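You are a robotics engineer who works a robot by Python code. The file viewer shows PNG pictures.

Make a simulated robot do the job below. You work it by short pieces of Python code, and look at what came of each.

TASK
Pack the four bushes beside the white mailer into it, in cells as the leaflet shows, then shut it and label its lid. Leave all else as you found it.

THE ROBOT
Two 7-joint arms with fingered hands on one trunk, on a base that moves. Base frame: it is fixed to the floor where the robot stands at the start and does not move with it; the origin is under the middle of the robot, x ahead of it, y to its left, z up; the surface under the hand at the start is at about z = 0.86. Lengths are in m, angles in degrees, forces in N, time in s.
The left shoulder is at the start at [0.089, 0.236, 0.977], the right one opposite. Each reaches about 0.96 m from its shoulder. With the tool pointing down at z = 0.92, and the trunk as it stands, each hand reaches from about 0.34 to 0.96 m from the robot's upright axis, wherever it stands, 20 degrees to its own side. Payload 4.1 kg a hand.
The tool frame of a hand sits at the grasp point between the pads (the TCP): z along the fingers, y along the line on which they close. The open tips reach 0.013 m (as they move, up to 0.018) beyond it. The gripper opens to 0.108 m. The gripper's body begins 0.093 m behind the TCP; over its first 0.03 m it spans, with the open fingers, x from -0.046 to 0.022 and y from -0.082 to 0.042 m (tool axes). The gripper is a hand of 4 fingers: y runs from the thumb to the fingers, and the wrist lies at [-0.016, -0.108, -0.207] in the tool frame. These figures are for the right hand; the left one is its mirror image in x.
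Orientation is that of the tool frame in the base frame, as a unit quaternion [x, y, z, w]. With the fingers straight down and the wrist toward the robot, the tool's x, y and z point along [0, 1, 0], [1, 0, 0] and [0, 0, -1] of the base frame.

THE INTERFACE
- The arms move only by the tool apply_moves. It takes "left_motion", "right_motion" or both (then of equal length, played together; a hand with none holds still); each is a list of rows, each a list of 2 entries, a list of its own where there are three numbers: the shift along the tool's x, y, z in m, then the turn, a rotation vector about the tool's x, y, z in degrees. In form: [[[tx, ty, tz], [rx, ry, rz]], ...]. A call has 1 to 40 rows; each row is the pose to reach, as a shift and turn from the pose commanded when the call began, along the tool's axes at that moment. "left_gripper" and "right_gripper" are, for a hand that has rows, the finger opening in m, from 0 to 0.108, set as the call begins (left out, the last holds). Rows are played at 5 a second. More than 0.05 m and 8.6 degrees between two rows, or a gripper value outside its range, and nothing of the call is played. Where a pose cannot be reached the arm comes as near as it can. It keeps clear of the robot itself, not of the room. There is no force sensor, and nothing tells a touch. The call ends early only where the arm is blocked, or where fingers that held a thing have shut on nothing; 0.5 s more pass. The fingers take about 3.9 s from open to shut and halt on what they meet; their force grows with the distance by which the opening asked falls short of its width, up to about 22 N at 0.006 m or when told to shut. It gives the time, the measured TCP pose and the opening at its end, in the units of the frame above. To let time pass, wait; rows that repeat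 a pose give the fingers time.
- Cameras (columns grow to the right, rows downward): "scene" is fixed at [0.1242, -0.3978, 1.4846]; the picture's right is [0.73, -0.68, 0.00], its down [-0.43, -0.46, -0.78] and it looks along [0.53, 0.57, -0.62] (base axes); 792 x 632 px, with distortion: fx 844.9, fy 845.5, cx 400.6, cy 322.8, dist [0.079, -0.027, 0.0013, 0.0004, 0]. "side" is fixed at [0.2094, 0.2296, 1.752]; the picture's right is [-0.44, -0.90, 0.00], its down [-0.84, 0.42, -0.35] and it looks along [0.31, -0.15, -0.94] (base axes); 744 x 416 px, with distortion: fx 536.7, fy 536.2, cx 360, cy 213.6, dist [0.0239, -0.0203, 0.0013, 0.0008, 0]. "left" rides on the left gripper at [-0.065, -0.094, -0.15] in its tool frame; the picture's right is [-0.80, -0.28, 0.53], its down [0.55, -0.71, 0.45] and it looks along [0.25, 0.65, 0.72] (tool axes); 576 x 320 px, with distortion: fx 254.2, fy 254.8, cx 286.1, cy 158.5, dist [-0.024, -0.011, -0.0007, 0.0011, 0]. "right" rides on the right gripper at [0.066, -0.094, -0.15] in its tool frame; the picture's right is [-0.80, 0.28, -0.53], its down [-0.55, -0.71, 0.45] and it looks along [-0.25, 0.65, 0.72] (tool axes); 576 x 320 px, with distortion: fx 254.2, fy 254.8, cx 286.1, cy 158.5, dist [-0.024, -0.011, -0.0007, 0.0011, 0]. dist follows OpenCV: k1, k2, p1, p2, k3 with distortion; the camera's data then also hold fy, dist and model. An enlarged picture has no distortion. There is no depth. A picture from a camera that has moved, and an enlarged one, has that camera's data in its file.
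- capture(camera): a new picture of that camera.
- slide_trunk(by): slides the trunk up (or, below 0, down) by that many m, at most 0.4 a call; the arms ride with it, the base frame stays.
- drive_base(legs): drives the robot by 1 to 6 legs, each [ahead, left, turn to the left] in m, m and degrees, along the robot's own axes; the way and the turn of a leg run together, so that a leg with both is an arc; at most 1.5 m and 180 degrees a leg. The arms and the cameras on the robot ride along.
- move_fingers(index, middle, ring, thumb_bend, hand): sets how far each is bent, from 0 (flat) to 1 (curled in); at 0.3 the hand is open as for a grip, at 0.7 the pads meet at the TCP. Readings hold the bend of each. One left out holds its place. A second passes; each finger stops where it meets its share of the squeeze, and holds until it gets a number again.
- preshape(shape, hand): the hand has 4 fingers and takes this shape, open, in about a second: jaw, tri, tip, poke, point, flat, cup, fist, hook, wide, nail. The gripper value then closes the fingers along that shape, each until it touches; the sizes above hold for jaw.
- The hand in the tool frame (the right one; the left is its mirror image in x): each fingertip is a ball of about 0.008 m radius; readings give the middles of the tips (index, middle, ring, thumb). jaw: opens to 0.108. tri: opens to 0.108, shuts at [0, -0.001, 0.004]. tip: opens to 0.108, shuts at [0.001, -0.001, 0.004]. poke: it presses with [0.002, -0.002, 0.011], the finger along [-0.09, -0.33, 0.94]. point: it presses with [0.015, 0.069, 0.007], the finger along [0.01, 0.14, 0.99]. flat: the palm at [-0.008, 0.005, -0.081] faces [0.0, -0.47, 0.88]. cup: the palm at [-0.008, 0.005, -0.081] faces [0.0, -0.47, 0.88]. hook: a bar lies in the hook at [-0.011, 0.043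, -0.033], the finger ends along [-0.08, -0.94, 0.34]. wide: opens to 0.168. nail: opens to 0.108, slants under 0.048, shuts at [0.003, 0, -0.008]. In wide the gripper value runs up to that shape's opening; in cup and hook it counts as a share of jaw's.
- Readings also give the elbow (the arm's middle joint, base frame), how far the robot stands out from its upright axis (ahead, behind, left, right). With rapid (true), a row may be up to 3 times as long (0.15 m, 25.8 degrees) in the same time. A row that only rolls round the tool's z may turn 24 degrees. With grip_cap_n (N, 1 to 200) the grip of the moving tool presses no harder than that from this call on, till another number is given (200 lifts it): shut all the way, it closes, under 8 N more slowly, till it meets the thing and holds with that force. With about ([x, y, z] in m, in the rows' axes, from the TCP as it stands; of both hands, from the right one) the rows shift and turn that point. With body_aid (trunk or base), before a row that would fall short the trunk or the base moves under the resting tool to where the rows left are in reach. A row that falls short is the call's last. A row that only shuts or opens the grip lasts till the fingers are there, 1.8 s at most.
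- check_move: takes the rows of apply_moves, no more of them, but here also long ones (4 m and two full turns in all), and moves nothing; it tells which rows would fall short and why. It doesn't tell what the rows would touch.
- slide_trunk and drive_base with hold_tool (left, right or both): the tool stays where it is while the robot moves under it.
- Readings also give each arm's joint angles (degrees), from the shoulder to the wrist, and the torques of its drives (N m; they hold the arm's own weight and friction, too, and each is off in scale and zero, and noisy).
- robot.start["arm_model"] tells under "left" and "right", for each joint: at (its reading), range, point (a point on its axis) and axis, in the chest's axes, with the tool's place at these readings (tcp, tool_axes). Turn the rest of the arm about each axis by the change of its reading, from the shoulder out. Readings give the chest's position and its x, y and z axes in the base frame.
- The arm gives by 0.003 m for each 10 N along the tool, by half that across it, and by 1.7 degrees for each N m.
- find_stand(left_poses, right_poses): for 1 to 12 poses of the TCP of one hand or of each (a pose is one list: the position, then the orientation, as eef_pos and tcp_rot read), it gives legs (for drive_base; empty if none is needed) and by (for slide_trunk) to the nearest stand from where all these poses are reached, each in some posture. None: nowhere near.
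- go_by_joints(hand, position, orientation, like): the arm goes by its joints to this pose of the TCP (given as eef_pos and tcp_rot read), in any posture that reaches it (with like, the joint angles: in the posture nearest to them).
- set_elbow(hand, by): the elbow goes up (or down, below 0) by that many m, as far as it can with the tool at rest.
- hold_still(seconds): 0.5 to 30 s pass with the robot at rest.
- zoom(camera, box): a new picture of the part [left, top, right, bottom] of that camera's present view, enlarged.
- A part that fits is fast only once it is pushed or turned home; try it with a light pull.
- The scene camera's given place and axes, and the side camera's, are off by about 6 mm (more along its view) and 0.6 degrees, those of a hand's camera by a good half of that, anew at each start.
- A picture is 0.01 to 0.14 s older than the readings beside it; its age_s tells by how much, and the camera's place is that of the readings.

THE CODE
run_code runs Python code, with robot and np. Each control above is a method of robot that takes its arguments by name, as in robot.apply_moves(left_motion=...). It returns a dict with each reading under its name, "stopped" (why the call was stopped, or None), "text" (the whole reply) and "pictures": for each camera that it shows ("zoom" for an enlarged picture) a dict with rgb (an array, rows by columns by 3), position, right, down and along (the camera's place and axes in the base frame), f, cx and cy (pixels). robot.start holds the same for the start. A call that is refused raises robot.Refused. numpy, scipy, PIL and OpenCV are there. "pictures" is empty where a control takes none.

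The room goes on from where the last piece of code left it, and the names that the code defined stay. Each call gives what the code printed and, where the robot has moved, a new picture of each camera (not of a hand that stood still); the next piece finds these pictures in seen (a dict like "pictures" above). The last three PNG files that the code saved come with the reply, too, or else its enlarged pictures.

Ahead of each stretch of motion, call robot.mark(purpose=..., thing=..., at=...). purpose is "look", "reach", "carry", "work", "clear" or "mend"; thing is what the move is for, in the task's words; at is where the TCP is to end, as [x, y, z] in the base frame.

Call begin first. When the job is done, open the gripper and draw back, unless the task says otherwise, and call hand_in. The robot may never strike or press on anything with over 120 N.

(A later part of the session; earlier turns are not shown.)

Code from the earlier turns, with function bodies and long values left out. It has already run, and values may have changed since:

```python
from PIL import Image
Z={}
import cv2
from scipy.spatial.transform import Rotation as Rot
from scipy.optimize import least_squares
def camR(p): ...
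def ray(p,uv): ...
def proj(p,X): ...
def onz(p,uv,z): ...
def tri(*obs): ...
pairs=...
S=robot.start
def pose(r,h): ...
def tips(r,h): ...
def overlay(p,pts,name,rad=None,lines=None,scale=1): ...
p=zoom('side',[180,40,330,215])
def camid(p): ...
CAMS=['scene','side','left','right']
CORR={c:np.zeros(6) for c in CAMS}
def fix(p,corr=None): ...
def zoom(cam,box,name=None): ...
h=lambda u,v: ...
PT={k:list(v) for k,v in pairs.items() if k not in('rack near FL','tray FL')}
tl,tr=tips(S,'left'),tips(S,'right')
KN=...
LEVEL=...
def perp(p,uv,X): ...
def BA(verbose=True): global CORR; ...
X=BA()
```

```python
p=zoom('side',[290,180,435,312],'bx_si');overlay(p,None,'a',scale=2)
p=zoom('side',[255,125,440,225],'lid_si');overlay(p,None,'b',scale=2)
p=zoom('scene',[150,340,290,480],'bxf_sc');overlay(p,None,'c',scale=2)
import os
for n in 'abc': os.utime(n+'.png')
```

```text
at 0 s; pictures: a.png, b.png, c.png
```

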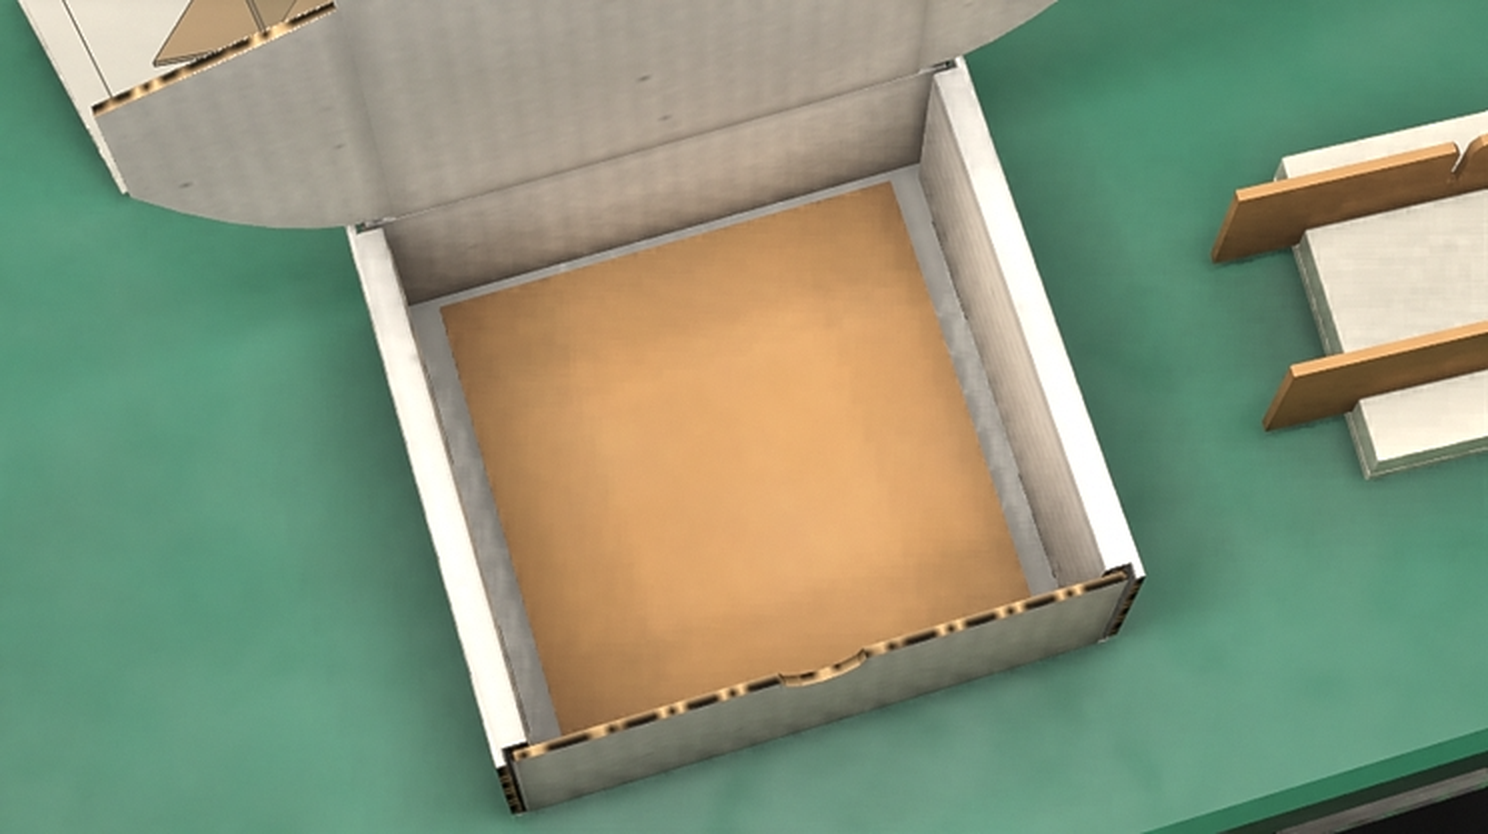

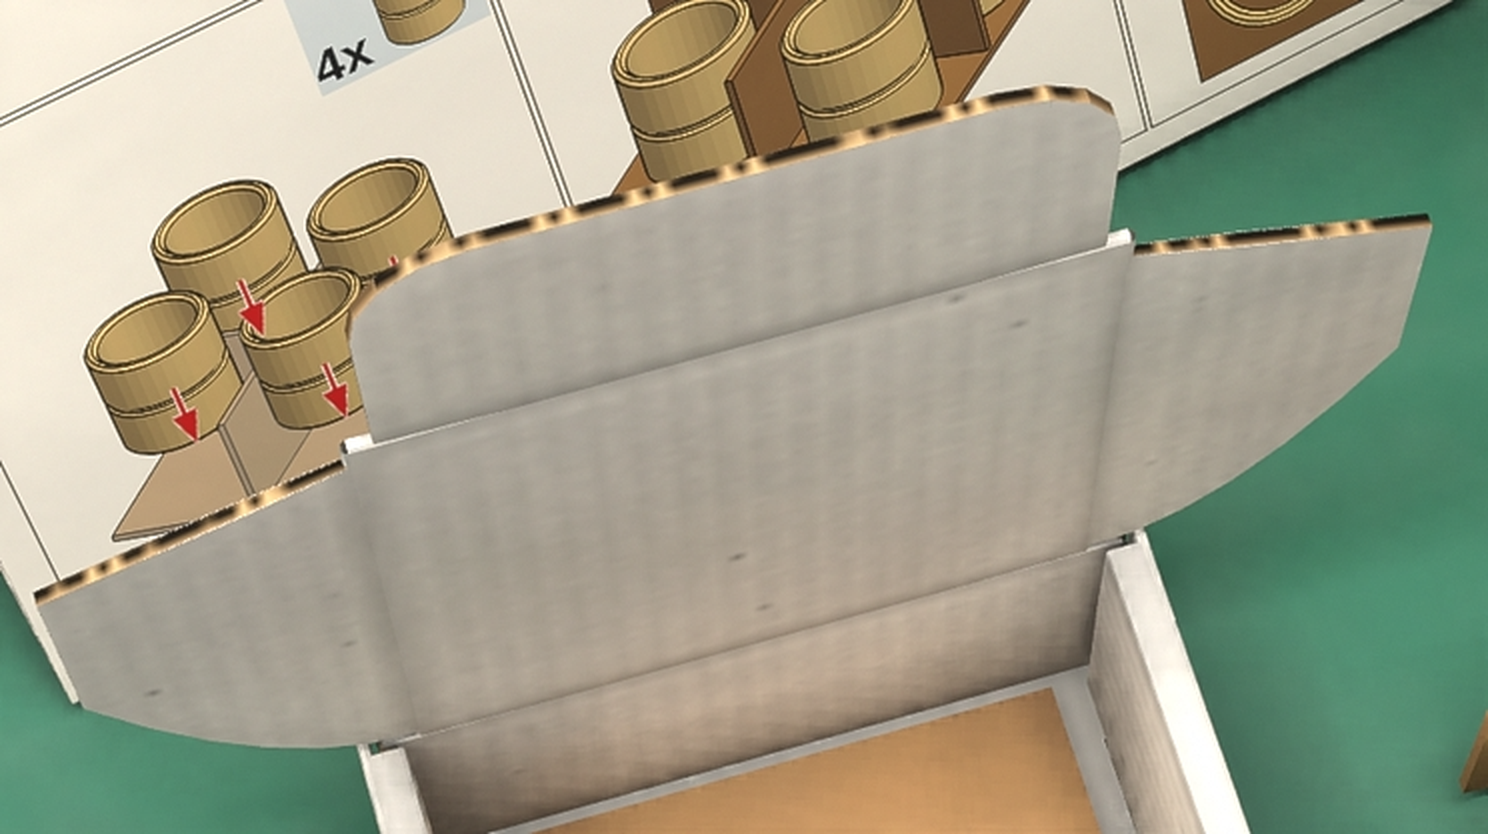

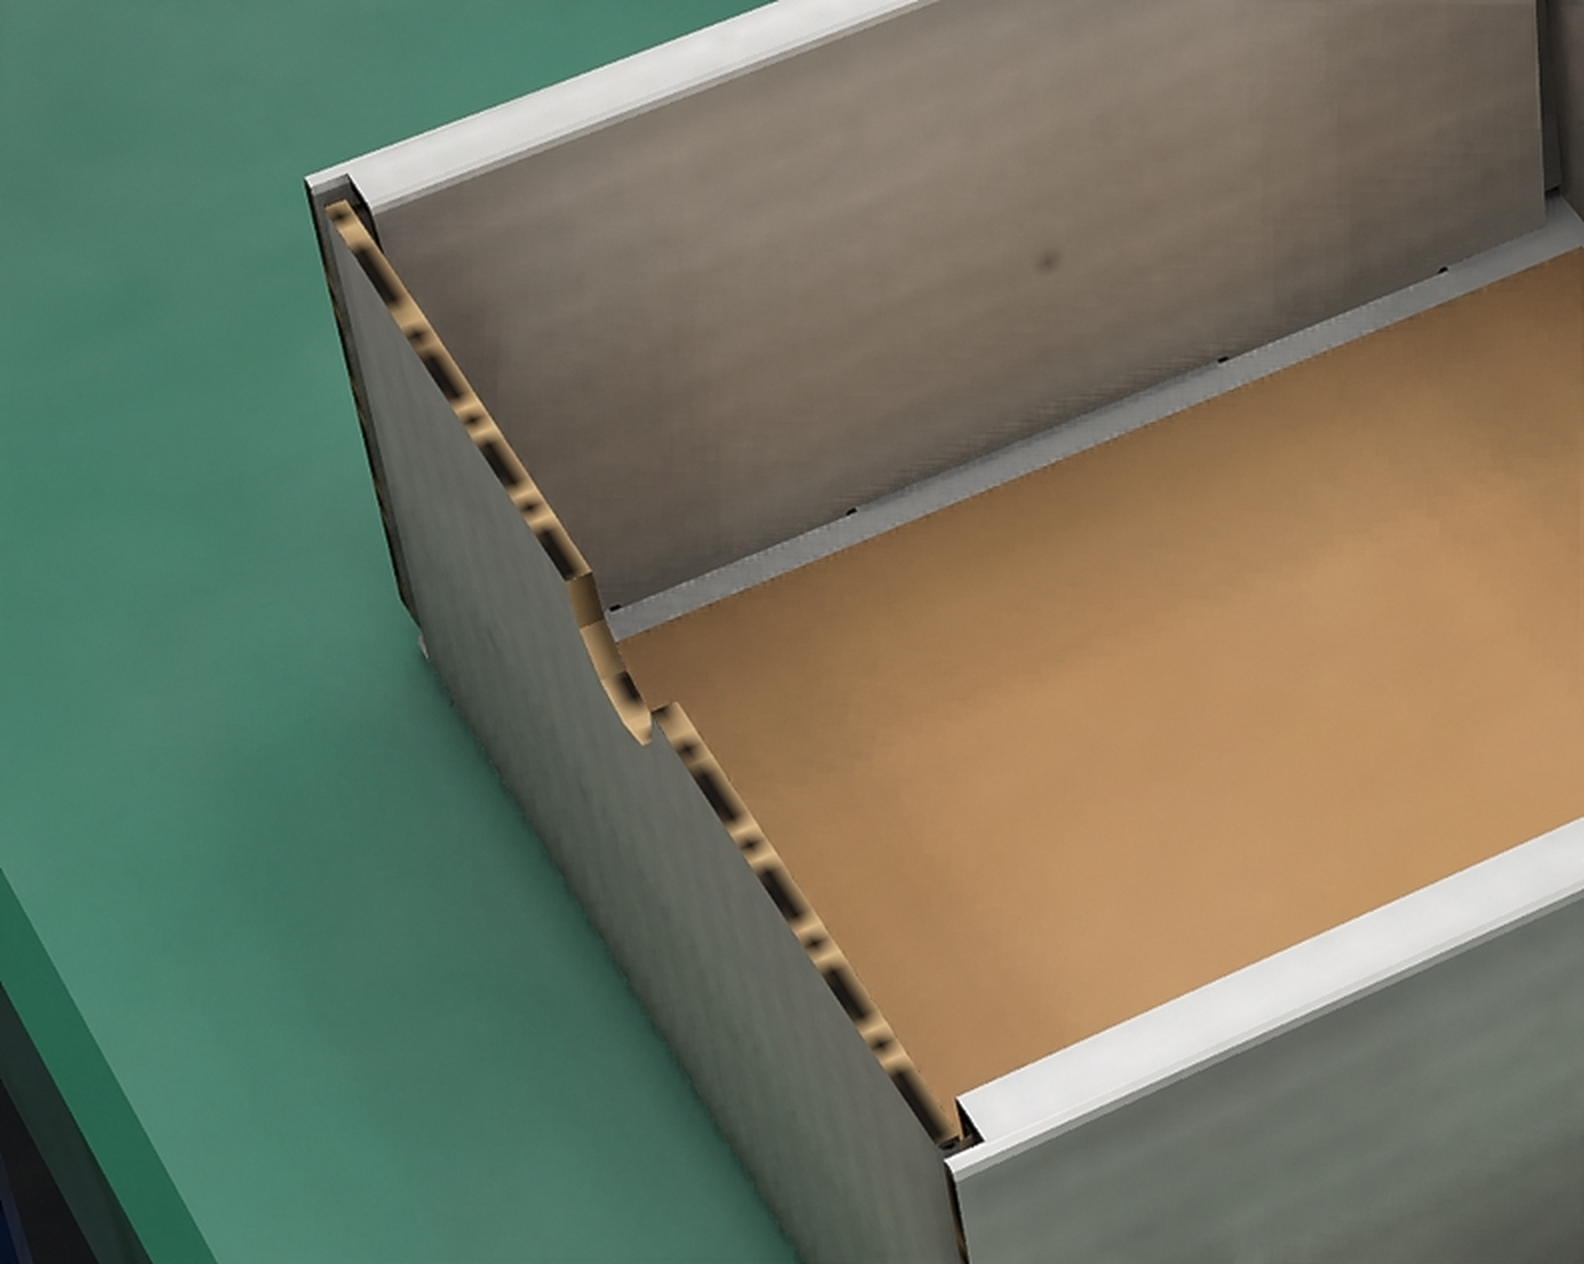

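```python
F=lambda n:fix(Z[n])
def T(*obs): return tri(*[(F(a),uv) for a,uv in obs])
q={}
q['notchL']=T(('bx_si',h(779,678)),('bxf_sc',h(579,577)))
q['notchR']=T(('bx_si',h(864,653)),('bxf_sc',h(664,707)))
q['FLo']=T(('bx_si',h(497,769)),('bxf_sc',h(304,179)))
q['FRo']=T(('bx_si',h(1145,575)),('bxf_sc',h(953,1176)))
q['FLi']=T(('bx_si',h(524,744)),('bxf_sc',h(372,209)))
q['FRi']=T(('bx_si',h(1105,569)),('bxf_sc',h(958,1098)))
q['spot1']=T(('lid_si',h(956,298)),('lid_sc',(421,304)))
q['spot2']=T(('lid_si',h(738,557)),('lid_sc',(361,402)))
q['spot3']=T(('lid_si',h(153,692)),('lid_sc',(240,254)))
for k,v in q.items(): print(k,*v)
b=F('bx_si')
pts={'BLo':onz(b,h(346,227),.9325),'BRo':onz(b,h(963,58),.9325),'BLi':onz(b,h(383,228),.9325),'BRi':onz(b,h(934,73),.9325),
'padBL':onz(b,h(440,309),.867),'padBR':onz(b,h(890,181),.867),'padL':onz(b,h(562,733),.867),'padR':onz(b,h(1029,595),.867),
'flBL':onz(b,h(410,305),.863),'flBR':onz(b,h(919,164),.863)}
for k in q: pts[k]=q[k][0]
c=(pts['BLo']+pts['BRo']+pts['FLo']+pts['FRo'])/4
d=(pts['BLo']+pts['BRo']-pts['FLo']-pts['FRo']);e=(pts['BLo']-pts['BRo']+pts['FLo']-pts['FRo'])
print(c,np.degrees(np.arctan2(d[1],d[0])),np.degrees(np.arctan2(-e[0],e[1])))
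BOXC=np.array([c[0],c[1],0]);BOXYAW=-9.8
Rz=lambda a:Rot.from_euler('z',a,degrees=True)
Rx=lambda a:Rot.from_euler('x',a,degrees=True)
Ry=lambda a:Rot.from_euler('y',a,degrees=True)
toB=lambda P:Rz(-BOXYAW).apply(np.array(P)-BOXC)
frB=lambda P:Rz(BOXYAW).apply(np.array(P,float))+BOXC
for k,v in pts.items(): print(k,toB(v))
for k in ['lid TL','lid TR','wing L tip','wing R tip','leaf BL','leaf BR']: print(k,toB(X[k]))
def onplane(p,uv,P0,n):
    o,v=ray(p,uv); return o+v*((P0-o)@n)/(v@n)
n=Rz(BOXYAW).apply([1,0,0]);P0=pts['spot2']
for uv in [(36,604),(80,705),(250,746),(360,744),(343,470),(346,455),(375,445),(349,340),(380,290),(450,255),(1040,100),(1090,103),(1118,120),(1108,245),(1132,243),(1136,254),(1431,224),(1398,347),(1270,455),(1150,525),(385,650),(1100,450),(760,640)]:
    print(uv,toB(onplane(F('lid_si'),h(*uv),P0,n)))
```

```text
notchL [0.3667 0.1384 0.931 ] [0. 0.]
notchR [0.3629 0.1167 0.9309] [0. 0.]
FLo [0.3771 0.2106 0.9319] [0.0002 0.0002]
FRo [0.3492 0.0447 0.9317] [0.0001 0.0001]
FLi [0.3801 0.2019 0.9313] [0.0004 0.0004]
FRi [0.3551 0.0528 0.9313] [0. 0.]
spot1 [0.5063 0.0613 1.0563] [0.0003 0.0003]
spot2 [0.5074 0.1061 0.9796] [0. 0.]
spot3 [0.5266 0.2197 0.9924] [0.0001 0.0001]
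[0.4355 0.1154 0.9321] -9.574310258269373 -9.719253422123533
BLo [0.0734 0.0843 0.9325]
BRo [ 0.0732 -0.0837  0.9325]
BLi [0.0705 0.0752 0.9325]
BRi [ 0.0713 -0.0751  0.9325]
padBL [0.0676 0.0659 0.867 ]
padBR [ 0.0684 -0.0652  0.867 ]
padL [-0.0563  0.0653  0.867 ]
padR [-0.056  -0.0652  0.867 ]
flBL [0.0725 0.0736 0.863 ]
flBR [ 0.0723 -0.0752  0.863 ]
notchL [-0.0717  0.0109  0.931 ]
notchR [-0.0717 -0.0111  0.9309]
FLo [-0.0737  0.0838  0.9319]
FRo [-0.073  -0.0844  0.9317]
FLi [-0.0693  0.0758  0.9313]
FRi [-0.0685 -0.0754  0.9313]
spot1 [ 0.079  -0.0413  1.0563]
spot2 [0.0724 0.003  0.9796]
spot3 [0.0721 0.1182 0.9924]
lid TL [0.0739 0.0709 1.0727]
lid TR [ 0.0735 -0.0715  1.0739]
wing L tip [0.0739 0.1311 1.0448]
wing R tip [ 0.0742 -0.1312  1.0451]
leaf BL [0.1286 0.1426 0.8623]
leaf BR [ 0.2216 -0.2685  0.8629]
(36, 604) [0.0724 0.1313 1.0458]
(80, 705) [0.0724 0.1319 0.995 ]
(250, 746) [0.0724 0.1046 0.9511]
(360, 744) [0.0724 0.0837 0.9359]
(343, 470) [0.0724 0.0728 1.067 ]
(346, 455) [0.0724 0.0716 1.0728]
(375, 445) [0.0724 0.0663 1.0736]
(349, 340) [0.0724 0.0664 1.1159]
(380, 290) [0.0724 0.0596 1.1306]
(450, 255) [0.0724 0.0475 1.1363]
(1040, 100) [ 0.0724 -0.0514  1.136 ]
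(1090, 103) [ 0.0724 -0.0602  1.1303]
(1118, 120) [ 0.0724 -0.0656  1.1217]
(1108, 245) [ 0.0724 -0.0668  1.075 ]
(1132, 243) [ 0.0724 -0.0713  1.0732]
(1136, 254) [ 0.0724 -0.0724  1.0683]
(1431, 224) [ 0.0724 -0.1307  1.0473]
(1398, 347) [ 0.0724 -0.1311  0.9944]
(1270, 455) [ 0.0724 -0.1086  0.9569]
(1150, 525) [ 0.0724 -0.0845  0.9368]
(385, 650) [0.0724 0.0739 0.9813]
(1100, 450) [ 0.0724 -0.0708  0.9836]
(760, 640) [ 0.0724 -0.0006  0.9325]
at 0 s; pictures: none, as the robot has not moved
```

```python
p=zoom('scene',[335,520,467,625],'div_sc2');overlay(p,None,'a',scale=2)
p=zoom('side',[430,190,530,255],'div_si2');overlay(p,None,'b',scale=2)
os.remove('div_sc2.png');os.remove('div_si2.png')
L=F('label_side')
P=onz(L,(281,368),0.86);print(P)
for z in np.arange(0.92,0.99,0.01): print(z,onz(L,(338,293),z),onz(L,(219,126),z),onz(L,(169,210),.86))
```

```text
[ 0.4704 -0.3605  0.86  ]
0.92 [ 0.4754 -0.37    0.92  ] [ 0.5834 -0.3721  0.92  ] [ 0.5771 -0.3611  0.86  ]
0.93 [ 0.4723 -0.3628  0.93  ] [ 0.579  -0.3649  0.93  ] [ 0.5771 -0.3611  0.86  ]
0.9400000000000001 [ 0.4691 -0.3556  0.94  ] [ 0.5745 -0.3576  0.94  ] [ 0.5771 -0.3611  0.86  ]
0.9500000000000001 [ 0.4659 -0.3484  0.95  ] [ 0.5701 -0.3504  0.95  ] [ 0.5771 -0.3611  0.86  ]
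0.9600000000000001 [ 0.4628 -0.3413  0.96  ] [ 0.5656 -0.3432  0.96  ] [ 0.5771 -0.3611  0.86  ]
0.9700000000000001 [ 0.4596 -0.3341  0.97  ] [ 0.5612 -0.336   0.97  ] [ 0.5771 -0.3611  0.86  ]
0.9800000000000001 [ 0.4564 -0.3269  0.98  ] [ 0.5567 -0.3288  0.98  ] [ 0.5771 -0.3611  0.86  ]
at 0 s; pictures: a.png, b.png
```

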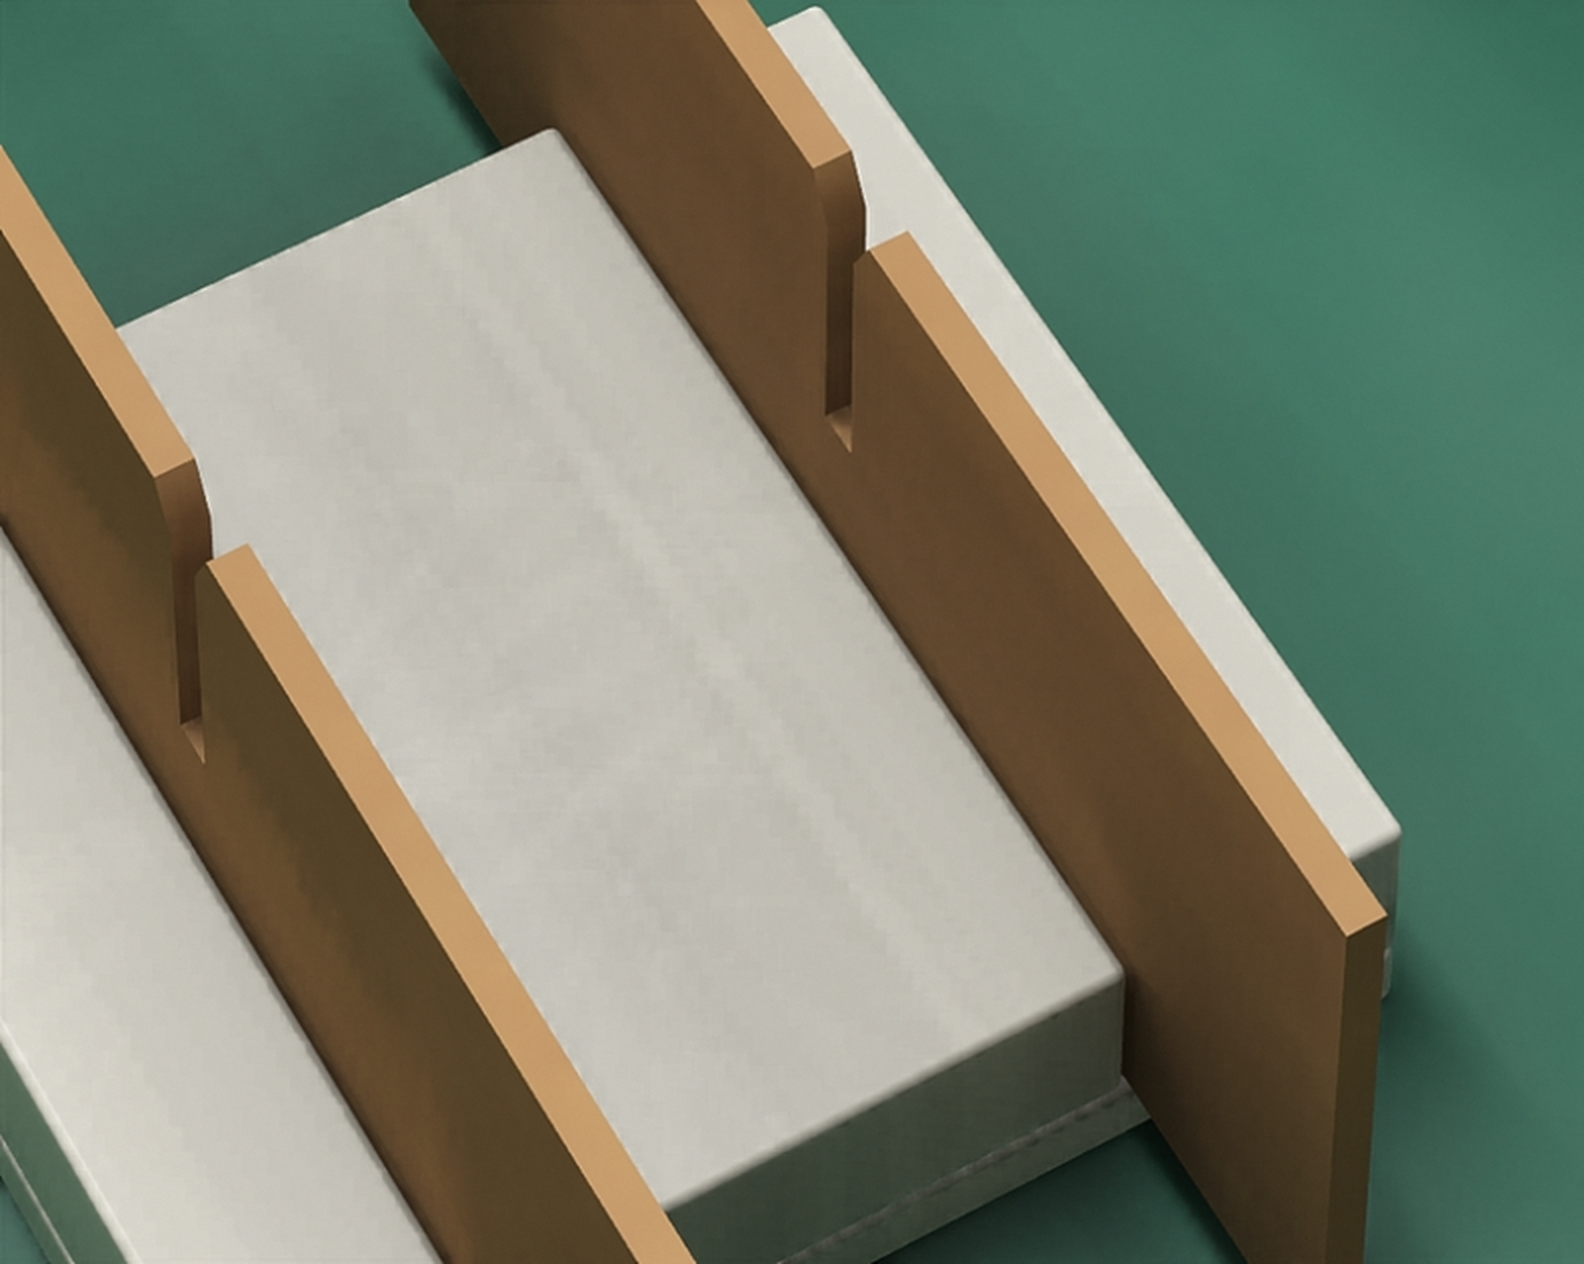

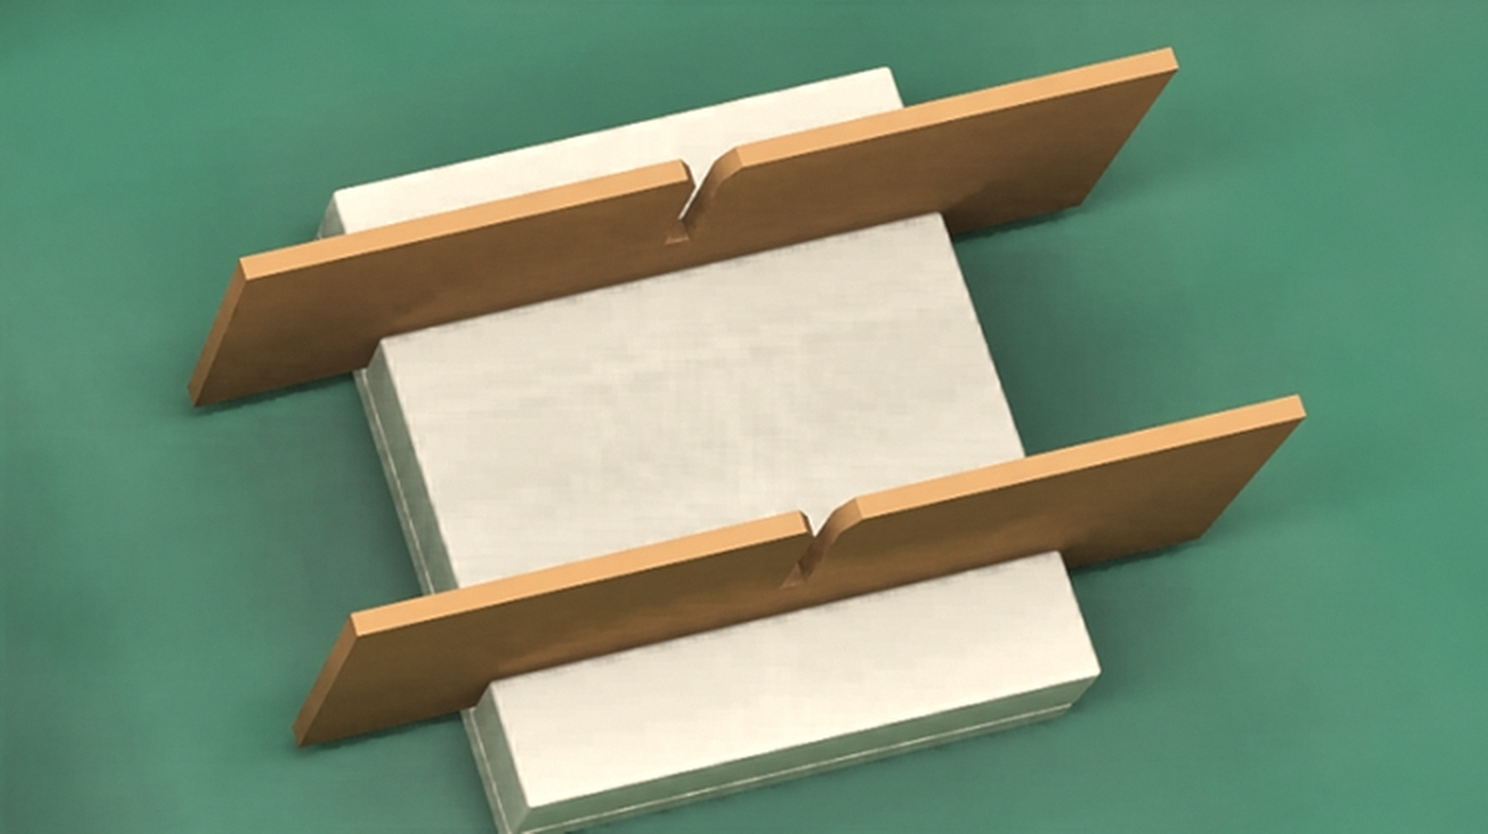

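```python
def fitpose(obs,p0,R0,verbose=True):
    Fs={a:F(a) for a,_,_ in obs}
    def res(x):
        R=Rot.from_rotvec(x[3:])*R0
        return np.concatenate([perp(Fs[a],uv,x[:3]+R.apply(m)) for a,uv,m in obs]+[(x[:3]-p0)*1e-3,x[3:]*1e-5])*1000
    s=least_squares(res,np.r_[p0,0,0,0],x_scale=[.001]*3+[.01]*3)
    if verbose: print('res mm',np.linalg.norm(s.fun[:-6].reshape(-1,3),axis=1).round(2))
    return s.x[:3],Rot.from_rotvec(s.x[3:])*R0
# strip frame: x normal (away from robot), y along (left), z to the slot edge
t2=.0015;Lh=.064;H=.025;M=.00375
far=fitpose([('div_si2',h(240,258),(t2,Lh,H)),('div_si2',h(246,279),(-t2,Lh,H)),('div_si2',h(194,407),(-t2,Lh,-H)),('div_si2',h(1171,47),(t2,-Lh,H)),('div_si2',h(1179,68),(-t2,-Lh,H)),('div_si2',h(1082,205),(-t2,-Lh,-H)),
('div_sc2',h(813,168),(-t2,M,H)),('div_sc2',h(851,150),(t2,M,H)),('div_sc2',h(870,249),(-t2,-M,H)),('div_sc2',h(908,231),(t2,-M,H)),('div_sc2',h(1346,936),(-t2,-Lh,H)),('div_sc2',h(1387,916),(t2,-Lh,H))],np.array([.417,-.093,.89]),Rz(-13))
near=fitpose([('div_si2',h(352,614),(t2,Lh,H)),('div_si2',h(358,636),(-t2,Lh,H)),('div_si2',h(299,746),(-t2,Lh,-H)),('div_si2',h(1299,394),(t2,-Lh,H)),('div_si2',h(1306,415),(-t2,-Lh,H)),('div_si2',h(1201,536),(-t2,-Lh,-H)),
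('div_sc2',h(155,477),(-t2,M,H)),('div_sc2',h(194,458),(t2,M,H)),('div_sc2',h(208,562),(-t2,-M,H)),('div_sc2',h(248,543),(t2,-M,H))],np.array([.368,-.082,.89]),Rz(-13))
for s in (far,near): print(s[0],s[1].as_euler('ZYX',degrees=True))

CMD={hh:pose(S,hh) for hh in('left','right')}
DOWN=Rot.from_matrix(np.array([[0,1,0],[1,0,0],[0,0,-1.]]).T)
from scipy.spatial.transform import Slerp
from scipy.ndimage import gaussian_filter1d
LAST=S
def path(start,wps,n=None,v=0.25,w=35.,rnd=0.0):
    """poses through waypoints with rounded corners and eased ends"""
    P=[start]+list(wps)
    cost=[max(np.linalg.norm(P[i+1][0]-P[i][0])/v,np.degrees((P[i+1][1]*P[i][1].inv()).magnitude())/w,1e-4) for i in range(len(P)-1)]
    ts=np.r_[0,np.cumsum(cost)];tt=np.linspace(0,ts[-1],801)
    pos=np.array([np.interp(tt,ts,[p[0][k] for p in P]) for k in range(3)]).T
    q=Slerp(ts,Rot.concatenate([p[1] for p in P]))(np.clip(tt,0,ts[-1])).as_quat()
    for i in range(1,len(q)):
        if q[i]@q[i-1]<0:q[i]*=-1
    A=np.c_[pos,q]
    if rnd>0 and len(P)>2:
        B=np.vstack([2*A[0]-A[:0:-1],A,2*A[-1]-A[-2::-1]])
        A=gaussian_filter1d(B,min(rnd/v/ts[-1]*800,150),axis=0)[800:1601]
    if n is None: n=int(min(40,max(2,np.ceil(ts[-1]*5*1.25)+1)))
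    s=np.arange(1,n+1)/n;a=0.2
    e=np.where(s<a,s*s/(2*a),np.where(s>1-a,1-a-(1-s)**2/(2*a),s-a/2))/(1-a)
    out=np.array([np.interp(e*800,np.arange(801),A[:,k]) for k in range(7)]).T
    return [(o[:3],Rot.from_quat(o[3:])) for o in out]
def rows(hand,poses):
    p0,R0=CMD[hand]
    return [[R0.inv().apply(np.array(p)-p0).tolist(),(R0.inv()*R).as_rotvec(degrees=True).tolist()] for p,R in poses]
def report(r,hands):
    global LAST
    LAST=r
    if r['stopped']: print('STOPPED',r['stopped'])
    for hh in hands:
        p,R=pose(r,hh)
        print('t',r['clock'],hh,p,'err mm',((p-CMD[hh][0])*1000).round(1),'deg',(R*CMD[hh][1].inv()).as_rotvec(degrees=True).round(2),'w',r[hh+'_gripper_width'],'q',r[hh+'_joint angles'])
def play(left=None,right=None,lg=None,rg=None,**kw):
    a={};hs=[]
    for hh,ps,g in(('left',left,lg),('right',right,rg)):
        if ps is not None:
            a[hh+'_motion']=rows(hh,ps);hs.append(hh)
            if g is not None:a[hh+'_gripper']=g
    r=robot.apply_moves(**a,**kw)
    for hh,ps in(('left',left),('right',right)):
        if ps is not None: CMD[hh]=pose(r,hh) if r['stopped'] else (np.array(ps[-1][0]),ps[-1][1])
    report(r,hs);return r
def go(hand,wps,g=None,n=None,v=0.19,w=33.,rnd=0.015,**kw):
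    wps=[(np.array(p,float),R) for p,R in wps]
    return play(**{hand:path(CMD[hand],wps,n,v,w,rnd),hand[0]+'g':g},**kw)
def grip(hand,g,n=1,**kw): return play(**{hand:[CMD[hand]]*n,hand[0]+'g':g},**kw)
def check(left=None,right=None):
    a={hh+'_motion':rows(hh,ps) for hh,ps in(('left',left),('right',right)) if ps is not None}
    print(robot.check_move(**a)['text'])
def ax(y,z):
    z=np.array(z,float);z/=np.linalg.norm(z);y=np.array(y,float);y-=z*(y@z);y/=np.linalg.norm(y)
    return Rot.from_matrix(np.array([np.cross(y,z),y,z]).T)
up=lambda P,d:(P[0]+np.array([0,0,d]),P[1])
RS=Rz(-12.9)*DOWN
gN=(near[0]+near[1].apply([0.0005,-0.020,H-0.010]),RS);gF=(far[0]+far[1].apply([0.0005,-0.020,H-0.010]),RS)
print(gN[0],gF[0])
check(right=[up(gN,.06),gN,up(gN,.09),(frB([0.004,-0.02,1.0]),Rz(BOXYAW)*DOWN),(frB([0.004,-0.02,.906]),Rz(BOXYAW)*DOWN),up(gF,.1),gF,up(gF,.1),(np.array([.40,-0.02,1.12]),ax([1,0,0],[0,1,0]))])
check(left=[(np.array([.42,0.3,1.1]),Rz(-30)*DOWN),(np.array([.40,0.03,1.15]),ax([1,0,0],[0,-1,0])),(frB([-.01,0,1.05]),Rz(BOXYAW-90)*DOWN),(frB([-.01,0,.906]),Rz(BOXYAW-90)*DOWN)])
```

```text
res mm [0.16 0.22 0.29 0.24 0.23 0.16 0.18 0.19 0.03 0.06 0.23 0.28]
res mm [0.04 0.1  0.26 0.2  0.17 0.05 0.04 0.14 0.08 0.1 ]
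[ 0.4173 -0.0934  0.8907] [-12.9444   0.1078  -0.071 ]
[ 0.3684 -0.0822  0.891 ] [-12.8869  -0.1814  -0.2131]
[ 0.3644 -0.1018  0.9061] [ 0.4133 -0.1129  0.9057]
every row is in reach
right fingertips at the last pose, as now bent (base frame): [[0.459, -0.016, 1.129], [0.46, -0.016, 1.11], [0.46, -0.02, 1.092], [0.337, -0.018, 1.113]]
left hand would fall short: row 2, 3 (row 2: joint 4 at its end (1 is at the shoulder); short by 0.098 m and 34.0 degrees; another posture of the arm reaches the last pose; with body_aid the robot looks for a place from which the rows are in reach)
left fingertips at the last pose, as now bent (base frame): [[0.405, 0.057, 0.903], [0.424, 0.053, 0.903], [0.442, 0.05, 0.907], [0.442, 0.174, 0.905]]
at 0 s; pictures: scene, side
```

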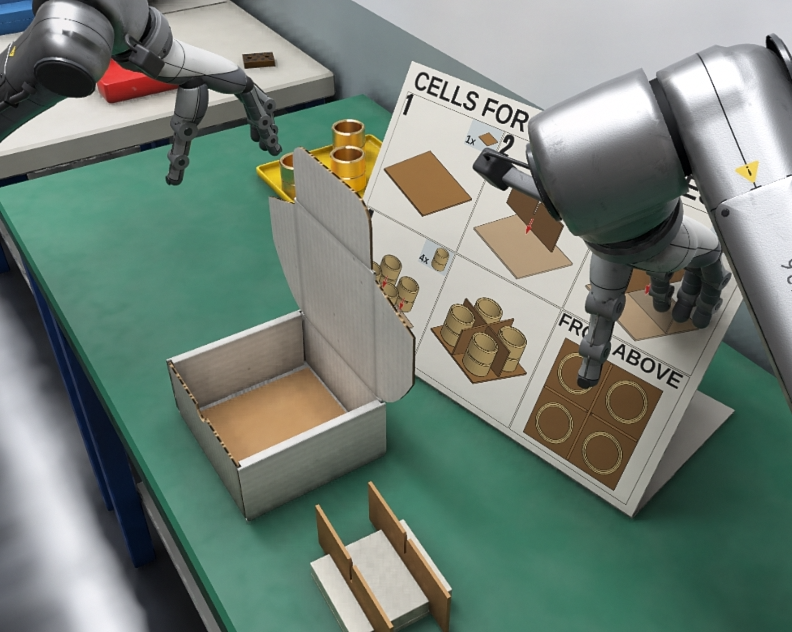

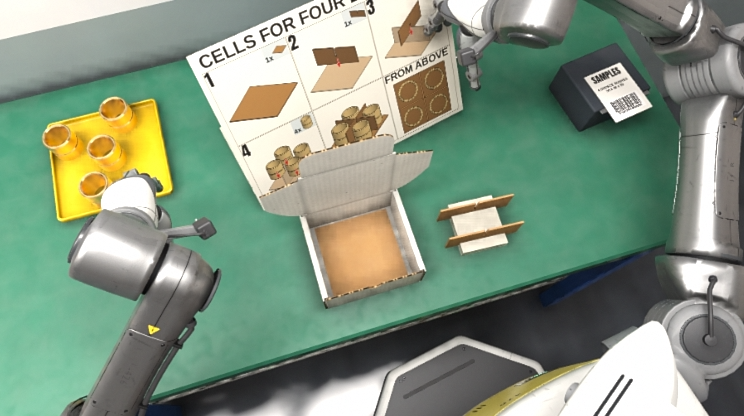

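```python
AM=S['arm_model']
def chest(r=None):
    r=r or LAST
    return np.array(r['chest position'],float),np.array(r['chest axes'],float).T
def fk(hand,q,ch=None):
    m=AM[hand];c,C=ch or chest()
    R=np.eye(3);t=np.zeros(3);P=[];A=[]
    for i in range(7):
        a=np.array(m['axis'][i]);p=np.array(m['point'][i])
        P.append(c+C@(R@p+t));A.append(C@R@a)
        Ri=cv2.Rodrigues(a/np.linalg.norm(a)*np.radians(q[i]-m['at'][i]))[0]
        t=t+R@(p-Ri@p);R=R@Ri
    return c+C@(R@np.array(m['tcp'])+t),C@R@np.array(m['tool_axes']).T,np.array(P),np.array(A)
def ik(hand,q0,p,R,ch=None,it=25):
    q=np.array(q0,float);rg=np.array(AM[hand]['range']);Rm=R.as_matrix()
    for _ in range(it):
        tp,tR,P,A=fk(hand,q,ch)
        e=np.r_[p-tp,0.3*cv2.Rodrigues(Rm@tR.T)[0].ravel()]
        if np.linalg.norm(e)<2e-4:break
        J=np.vstack([np.cross(A,tp-P).T,0.3*A.T])
        dq=J.T@np.linalg.solve(J@J.T+1e-4*np.eye(6),e)
        lim=((q>=rg[:,1]-1e-6)&(dq>0))|((q<=rg[:,0]+1e-6)&(dq<0))
        if lim.any():
            J[:,lim]=0;dq=J.T@np.linalg.solve(J@J.T+1e-4*np.eye(6),e)
        q=np.clip(q+np.clip(np.degrees(dq),-10,10),rg[:,0],rg[:,1])
    return q,np.linalg.norm(e)
def sim(hand,wps,q0=None,start=None,ch=None,pr=True):
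    q=np.array(q0 if q0 is not None else LAST[hand+'_joint angles']);s=start or CMD[hand];out=[]
    for w in wps:
        w=(np.array(w[0],float),w[1]);em=0
        for p,R in path(s,[w],n=12):
            q,e=ik(hand,q,p,R,ch);em=max(em,e)
        s=w;out.append(q)
        if pr: print(hand,w[0].round(3),q.round(0),'err',round(em,4),'elbow',fk(hand,q,ch)[2][3].round(2),'wrist',fk(hand,q,ch)[2][5].round(2))
    return out
for HP in ([.42,-.10,1.12],[.46,-.05,1.20],[.48,0,1.22]):
    HP=np.array(HP)
    sim('right',[up(gN,.06),(frB([0.004,-0.02,.906]),Rz(BOXYAW)*DOWN),gF,(HP,ax([1,0,0],[0,1,0]))])
    sim('left',[(np.array([.46,0.3,1.1]),Rz(-10)*DOWN),(HP+[0,.08,.03],ax([1,0,0],[0,-1,0])),(HP+[0,.03,.03],ax([1,0,0],[0,-1,0])),(frB([-.01,0,1.0]),Rz(BOXYAW-90)*DOWN),(frB([-.01,0,.906]),Rz(BOXYAW-90)*DOWN)])
    print()
```

```text
right [ 0.364 -0.102  0.966] [105.  52. -51. 134. -84. 115. -65.] err 0.0002 elbow [ 0.4  -0.39  1.15] wrist [ 0.26 -0.09  1.17]
right [0.436 0.095 0.906] [ 108.   24.  -65.  108. -103.  109.  -69.] err 0.0 elbow [ 0.45 -0.21  1.12] wrist [0.33 0.1  1.11]
right [ 0.413 -0.113  0.906] [ 98.  55. -58. 134. -97. 109. -71.] err 0.0 elbow [ 0.4  -0.42  1.11] wrist [ 0.3  -0.1   1.11]
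right [ 0.42 -0.1   1.12] [ 44.  89.  -9. 135. -93.  21. -63.] err 0.0001 elbow [ 0.19 -0.6   1.01] wrist [ 0.31 -0.31  1.1 ]
left [0.46 0.3  1.1 ] [  74.   79.   -8.  128.  102. -112.   59.] err 0.0002 elbow [0.28 0.56 1.06] wrist [0.36 0.33 1.31]
left [ 0.42 -0.02  1.15] [  68.  -13.    7.  144.   34. -115.  102.] err 0.0461 elbow [0.41 0.08 0.83] wrist [0.36 0.18 1.16]
left [ 0.42 -0.07  1.15] [  67.  -23.   -2.  144.   18. -115.   98.] err 0.0457 elbow [0.37 0.02 0.82] wrist [0.33 0.13 1.15]
left [0.426 0.117 1.   ] [  67.   34.    2.  127.  119. -115.    9.] err 0.0236 elbow [0.44 0.38 0.9 ] wrist [0.46 0.22 1.21]
left [0.426 0.117 0.906] [  53.   31.   -1.  135.  111. -115.    3.] err 0.0002 elbow [0.41 0.38 0.81] wrist [0.46 0.22 1.11]

right [ 0.364 -0.102  0.966] [105.  52. -51. 134. -84. 115. -65.] err 0.0002 elbow [ 0.4  -0.39  1.15] wrist [ 0.26 -0.09  1.17]
right [0.436 0.095 0.906] [ 108.   24.  -65.  108. -103.  109.  -69.] err 0.0 elbow [ 0.45 -0.21  1.12] wrist [0.33 0.1  1.11]
right [ 0.413 -0.113  0.906] [ 98.  55. -58. 134. -97. 109. -71.] err 0.0 elbow [ 0.4  -0.42  1.11] wrist [ 0.3  -0.1   1.11]
right [ 0.46 -0.05  1.2 ] [ 69.  71. -17. 124. -98.  43. -58.] err 0.0002 elbow [ 0.32 -0.54  1.02] wrist [ 0.35 -0.26  1.18]
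left [0.46 0.3  1.1 ] [  74.   79.   -8.  128.  102. -112.   59.] err 0.0002 elbow [0.28 0.56 1.06] wrist [0.36 0.33 1.31]
left [0.46 0.03 1.23] [ 69.  49. -11. 142.  59. -69. 140.] err 0.0001 elbow [0.41 0.45 0.95] wrist [0.35 0.24 1.21]
left [ 0.46 -0.02  1.23] [ 74.  43. -19. 141.  50. -72. 145.] err 0.0001 elbow [0.44 0.4  0.96] wrist [0.35 0.19 1.21]
left [0.426 0.117 1.   ] [ 70.  50. -11. 127. 123. -98.  -0.] err 0.0002 elbow [0.41 0.45 0.96] wrist [0.46 0.22 1.21]
left [0.426 0.117 0.906] [ 57.  49. -14. 135. 114. -95.  -4.] err 0.0002 elbow [0.38 0.47 0.89] wrist [0.46 0.22 1.11]

right [ 0.364 -0.102  0.966] [105.  52. -51. 134. -84. 115. -65.] err 0.0002 elbow [ 0.4  -0.39  1.15] wrist [ 0.26 -0.09  1.17]
right [0.436 0.095 0.906] [ 108.   24.  -65.  108. -103.  109.  -69.] err 0.0 elbow [ 0.45 -0.21  1.12] wrist [0.33 0.1  1.11]
right [ 0.413 -0.113  0.906] [ 98.  55. -58. 134. -97. 109. -71.] err 0.0 elbow [ 0.4  -0.42  1.11] wrist [ 0.3  -0.1   1.11]
right [0.48 0.   1.22] [  78.   61.  -21.  120. -107.   49.  -54.] err 0.0002 elbow [ 0.38 -0.49  1.03] wrist [ 0.37 -0.21  1.2 ]
left [0.46 0.3  1.1 ] [  74.   79.   -8.  128.  102. -112.   59.] err 0.0002 elbow [0.28 0.56 1.06] wrist [0.36 0.33 1.31]
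left [0.48 0.08 1.25] [ 66.  54.  -3. 137.  70. -65. 132.] err 0.0001 elbow [0.38 0.48 0.95] wrist [0.37 0.29 1.23]
left [0.48 0.03 1.25] [ 71.  49. -12. 138.  61. -67. 138.] err 0.0001 elbow [0.41 0.45 0.96] wrist [0.37 0.24 1.23]
left [0.426 0.117 1.   ] [  69.   46.   -8.  127.  122. -102.    2.] err 0.0001 elbow [0.42 0.44 0.94] wrist [0.46 0.22 1.21]
left [0.426 0.117 0.906] [  56.   45.  -10.  135.  113. -100.   -3.] err 0.0002 elbow [0.39 0.45 0.87] wrist [0.46 0.22 1.11]
at 0 s; pictures: none, as the robot has not moved
```

```python
B=F('bush_side')
BU={'near':onz(B,(324.5,286),.912),'mid':X['bush mid'],'farL':X['bush farL'],'farR':X['bush farR']};print(BU)
s0=F('side0');print('edge',onz(s0,(150,396),.86),onz(s0,(400,315),.86),onz(s0,(660,241),.86),onz(s0,(660,105),.86))
for dz in (0.2,0.3):
    c,C=chest();ch=(c+[0,0,dz],C)
    HP=np.array([.45,-.07,1.18])
    sim('right',[up(gN,.06),gN,up(gN,.09),(frB([0.004,-0.02,.906]),Rz(BOXYAW)*DOWN),gF,(HP,ax([1,0,0],[0,1,0]))],start=up(CMD['right'],dz),ch=ch)
    sim('left',[(HP+[0,.08,.03],ax([1,0,0],[0,-1,0])),(HP+[0,.03,.03],ax([1,0,0],[0,-1,0])),(frB([-.01,0,1.0]),Rz(BOXYAW-90)*DOWN),(frB([-.01,0,.906]),Rz(BOXYAW-90)*DOWN),
      (BU['near'],Rz(0)*DOWN),(frB([-.04,-.045,.91]),Rz(35)*DOWN),(BU['mid'],Rz(0)*DOWN),(frB([-.04,.045,.91]),Rz(-55)*DOWN),(BU['farL'],Rz(20)*Ry(-20)*DOWN),(frB([.026,.026,.91]),Rz(35)*Ry(-20)*DOWN),(BU['farR'],Rz(0)*Ry(-20)*DOWN),(frB([.026,-.026,.91]),Rz(-55)*Ry(-20)*DOWN)],start=up(CMD['left'],dz),ch=ch)
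    print()
```

```text
{'near': array([0.7378, 0.4762, 0.912 ]), 'mid': array([0.8012, 0.4429, 0.9126]), 'farL': array([0.8561, 0.5072, 0.9127]), 'farR': array([0.8669, 0.4011, 0.912 ])}
edge [0.3778 0.5165 0.86  ] [0.3147 0.1036 0.86  ] [ 0.2288 -0.3625  0.86  ] [ 0.4503 -0.5309  0.86  ]
right [ 0.364 -0.102  0.966] [  85.   40.  -69.  144. -113.  115.  -52.] err 0.0098 elbow [ 0.46 -0.35  1.2 ] wrist [ 0.26 -0.08  1.17]
right [ 0.364 -0.102  0.906] [  78.   38.  -77.  144. -125.  115.  -52.] err 0.0101 elbow [ 0.46 -0.35  1.15] wrist [ 0.26 -0.09  1.11]
right [ 0.364 -0.102  0.996] [  88.   41.  -65.  144. -108.  115.  -53.] err 0.0101 elbow [ 0.45 -0.36  1.23] wrist [ 0.26 -0.09  1.21]
right [0.436 0.095 0.906] [  88.   16.  -77.  112. -126.  106.  -61.] err 0.0047 elbow [ 0.47 -0.2   1.17] wrist [0.33 0.1  1.11]
right [ 0.413 -0.113  0.906] [  81.   46.  -80.  140. -127.  104.  -59.] err 0.0002 elbow [ 0.44 -0.4   1.19] wrist [ 0.3  -0.1   1.11]
right [ 0.45 -0.07  1.18] [  23.   32.    7.  137. -110.   59.  -93.] err 0.0083 elbow [ 0.25 -0.43  0.88] wrist [ 0.34 -0.28  1.16]
left [0.45 0.01 1.21] [ 50.  65. -55. 144.  -6. -30. 172.] err 0.0414 elbow [0.31 0.54 1.1 ] wrist [0.37 0.22 1.18]
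left [ 0.45 -0.04  1.21] [ 58.  56. -62. 144.  -7. -42. 172.] err 0.0263 elbow [0.37 0.49 1.09] wrist [0.36 0.17 1.19]
left [0.426 0.117 1.   ] [ 83.  73. -84. 120. -57.  49. 130.] err 0.0155 elbow [0.33 0.53 1.25] wrist [0.46 0.22 1.21]
left [0.426 0.117 0.906] [ 75.  69. -89. 118. -65.  42. 127.] err 0.0001 elbow [0.35 0.52 1.2 ] wrist [0.46 0.22 1.11]
left [0.738 0.476 0.912] [  95.   71. -130.   68.  -46.   20.  172.] err 0.0002 elbow [0.34 0.52 1.28] wrist [0.63 0.49 1.12]
left [0.388 0.078 0.91 ] [ 103.   29. -105.  144.   74.  -96.  172.] err 0.1144 elbow [0.46 0.25 1.28] wrist [ 0.33 -0.01  1.11]
left [0.801 0.443 0.913] [ 101.   57. -137.   76.  102.  -15.   39.] err 0.0433 elbow [0.4  0.44 1.29] wrist [0.69 0.46 1.12]
left [0.404 0.167 0.91 ] [ 109.   75. -147.  144.   -6.  -21.   93.] err 0.0088 elbow [0.31 0.52 1.33] wrist [0.36 0.27 1.11]
left [0.856 0.507 0.913] [  87.   61. -128.   67.   24.  -21.  119.] err 0.0044 elbow [0.39 0.48 1.22] wrist [0.69 0.46 1.07]
left [0.466 0.137 0.91 ] [  97.   32. -116.  144.   54. -115.  172.] err 0.0233 elbow [0.47 0.29 1.24] wrist [0.33 0.03 1.06]
left [0.867 0.401 0.912] [  83.   60. -118.   67.   10.  -11.  116.] err 0.0214 elbow [0.39 0.48 1.21] wrist [0.69 0.42 1.07]
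left [0.457 0.085 0.91 ] [  80.   72. -116.  137.  -25.  -28.  104.] err 0.0002 elbow [0.33 0.53 1.22] wrist [0.37 0.24 1.07]

right [ 0.364 -0.102  0.966] [  76.   37.  -84.  144. -133.  112.  -50.] err 0.0002 elbow [ 0.45 -0.36  1.23] wrist [ 0.26 -0.09  1.17]
right [ 0.364 -0.102  0.906] [  71.   36.  -91.  140. -144.  109.  -50.] err 0.0001 elbow [ 0.44 -0.36  1.19] wrist [ 0.26 -0.09  1.11]
right [ 0.364 -0.102  0.996] [ 109.   30. -108.  144. -122.   87.  -26.] err 0.0002 elbow [ 0.45 -0.25  1.42] wrist [ 0.26 -0.09  1.2 ]
right [0.436 0.095 0.906] [ 102.    7. -105.  105. -120.   80.  -43.] err 0.0002 elbow [ 0.46 -0.12  1.33] wrist [0.33 0.1  1.11]
right [ 0.413 -0.113  0.906] [ 100.   29. -119.  133. -136.   81.  -29.] err 0.0 elbow [ 0.47 -0.26  1.35] wrist [ 0.3  -0.1   1.11]
right [ 0.45 -0.07  1.18] [  11.   49.  -14.  133. -109.   26. -101.] err 0.0006 elbow [ 0.17 -0.52  1.02] wrist [ 0.34 -0.28  1.16]
left [0.45 0.01 1.21] [ 36.  60. -60. 143. -23. -31. 172.] err 0.0325 elbow [0.27 0.54 1.12] wrist [0.34 0.22 1.19]
left [ 0.45 -0.04  1.21] [ 43.  51. -66. 142. -22. -41. 169.] err 0.0001 elbow [0.32 0.49 1.1 ] wrist [0.34 0.17 1.19]
left [0.426 0.117 1.   ] [ 69.  68. -81. 117. -69.  46. 130.] err 0.0002 elbow [0.34 0.53 1.27] wrist [0.46 0.22 1.21]
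left [0.426 0.117 0.906] [ 61.  62. -85. 111. -75.  40. 125.] err 0.0001 elbow [0.35 0.52 1.22] wrist [0.46 0.22 1.11]
left [0.738 0.476 0.912] [  79.   67. -118.   62.  -51.   16.  172.] err 0.0002 elbow [0.35 0.52 1.3 ] wrist [0.63 0.49 1.12]
left [0.388 0.078 0.91 ] [  78.   29. -110.  144.   48. -112.  172.] err 0.062 elbow [0.46 0.31 1.21] wrist [0.29 0.02 1.11]
left [0.801 0.443 0.913] [  88.   54. -134.   70.   81.   -8.   58.] err 0.0031 elbow [0.41 0.44 1.32] wrist [0.69 0.46 1.12]
left [0.404 0.167 0.91 ] [  67.   75. -114.  142.    5.  -34.   68.] err 0.0002 elbow [0.3  0.56 1.27] wrist [0.35 0.26 1.12]
left [0.856 0.507 0.913] [ 60.  55. -89.  56.  19. -26.  97.] err 0.0001 elbow [0.37 0.48 1.19] wrist [0.69 0.46 1.07]
left [0.466 0.137 0.91 ] [  84.   30. -124.  138.   38. -115.  172.] err 0.0089 elbow [0.47 0.31 1.25] wrist [0.32 0.05 1.07]
left [0.867 0.401 0.912] [  71.   52. -110.   49.  -29.   -4.  150.] err 0.0016 elbow [0.4  0.46 1.22] wrist [0.69 0.42 1.07]
left [0.457 0.085 0.91 ] [  77.   61. -126.  124.  -49.  -32.  127.] err 0.0002 elbow [0.37 0.5  1.28] wrist [0.37 0.24 1.07]
at 0 s; pictures: none, as the robot has not moved
```

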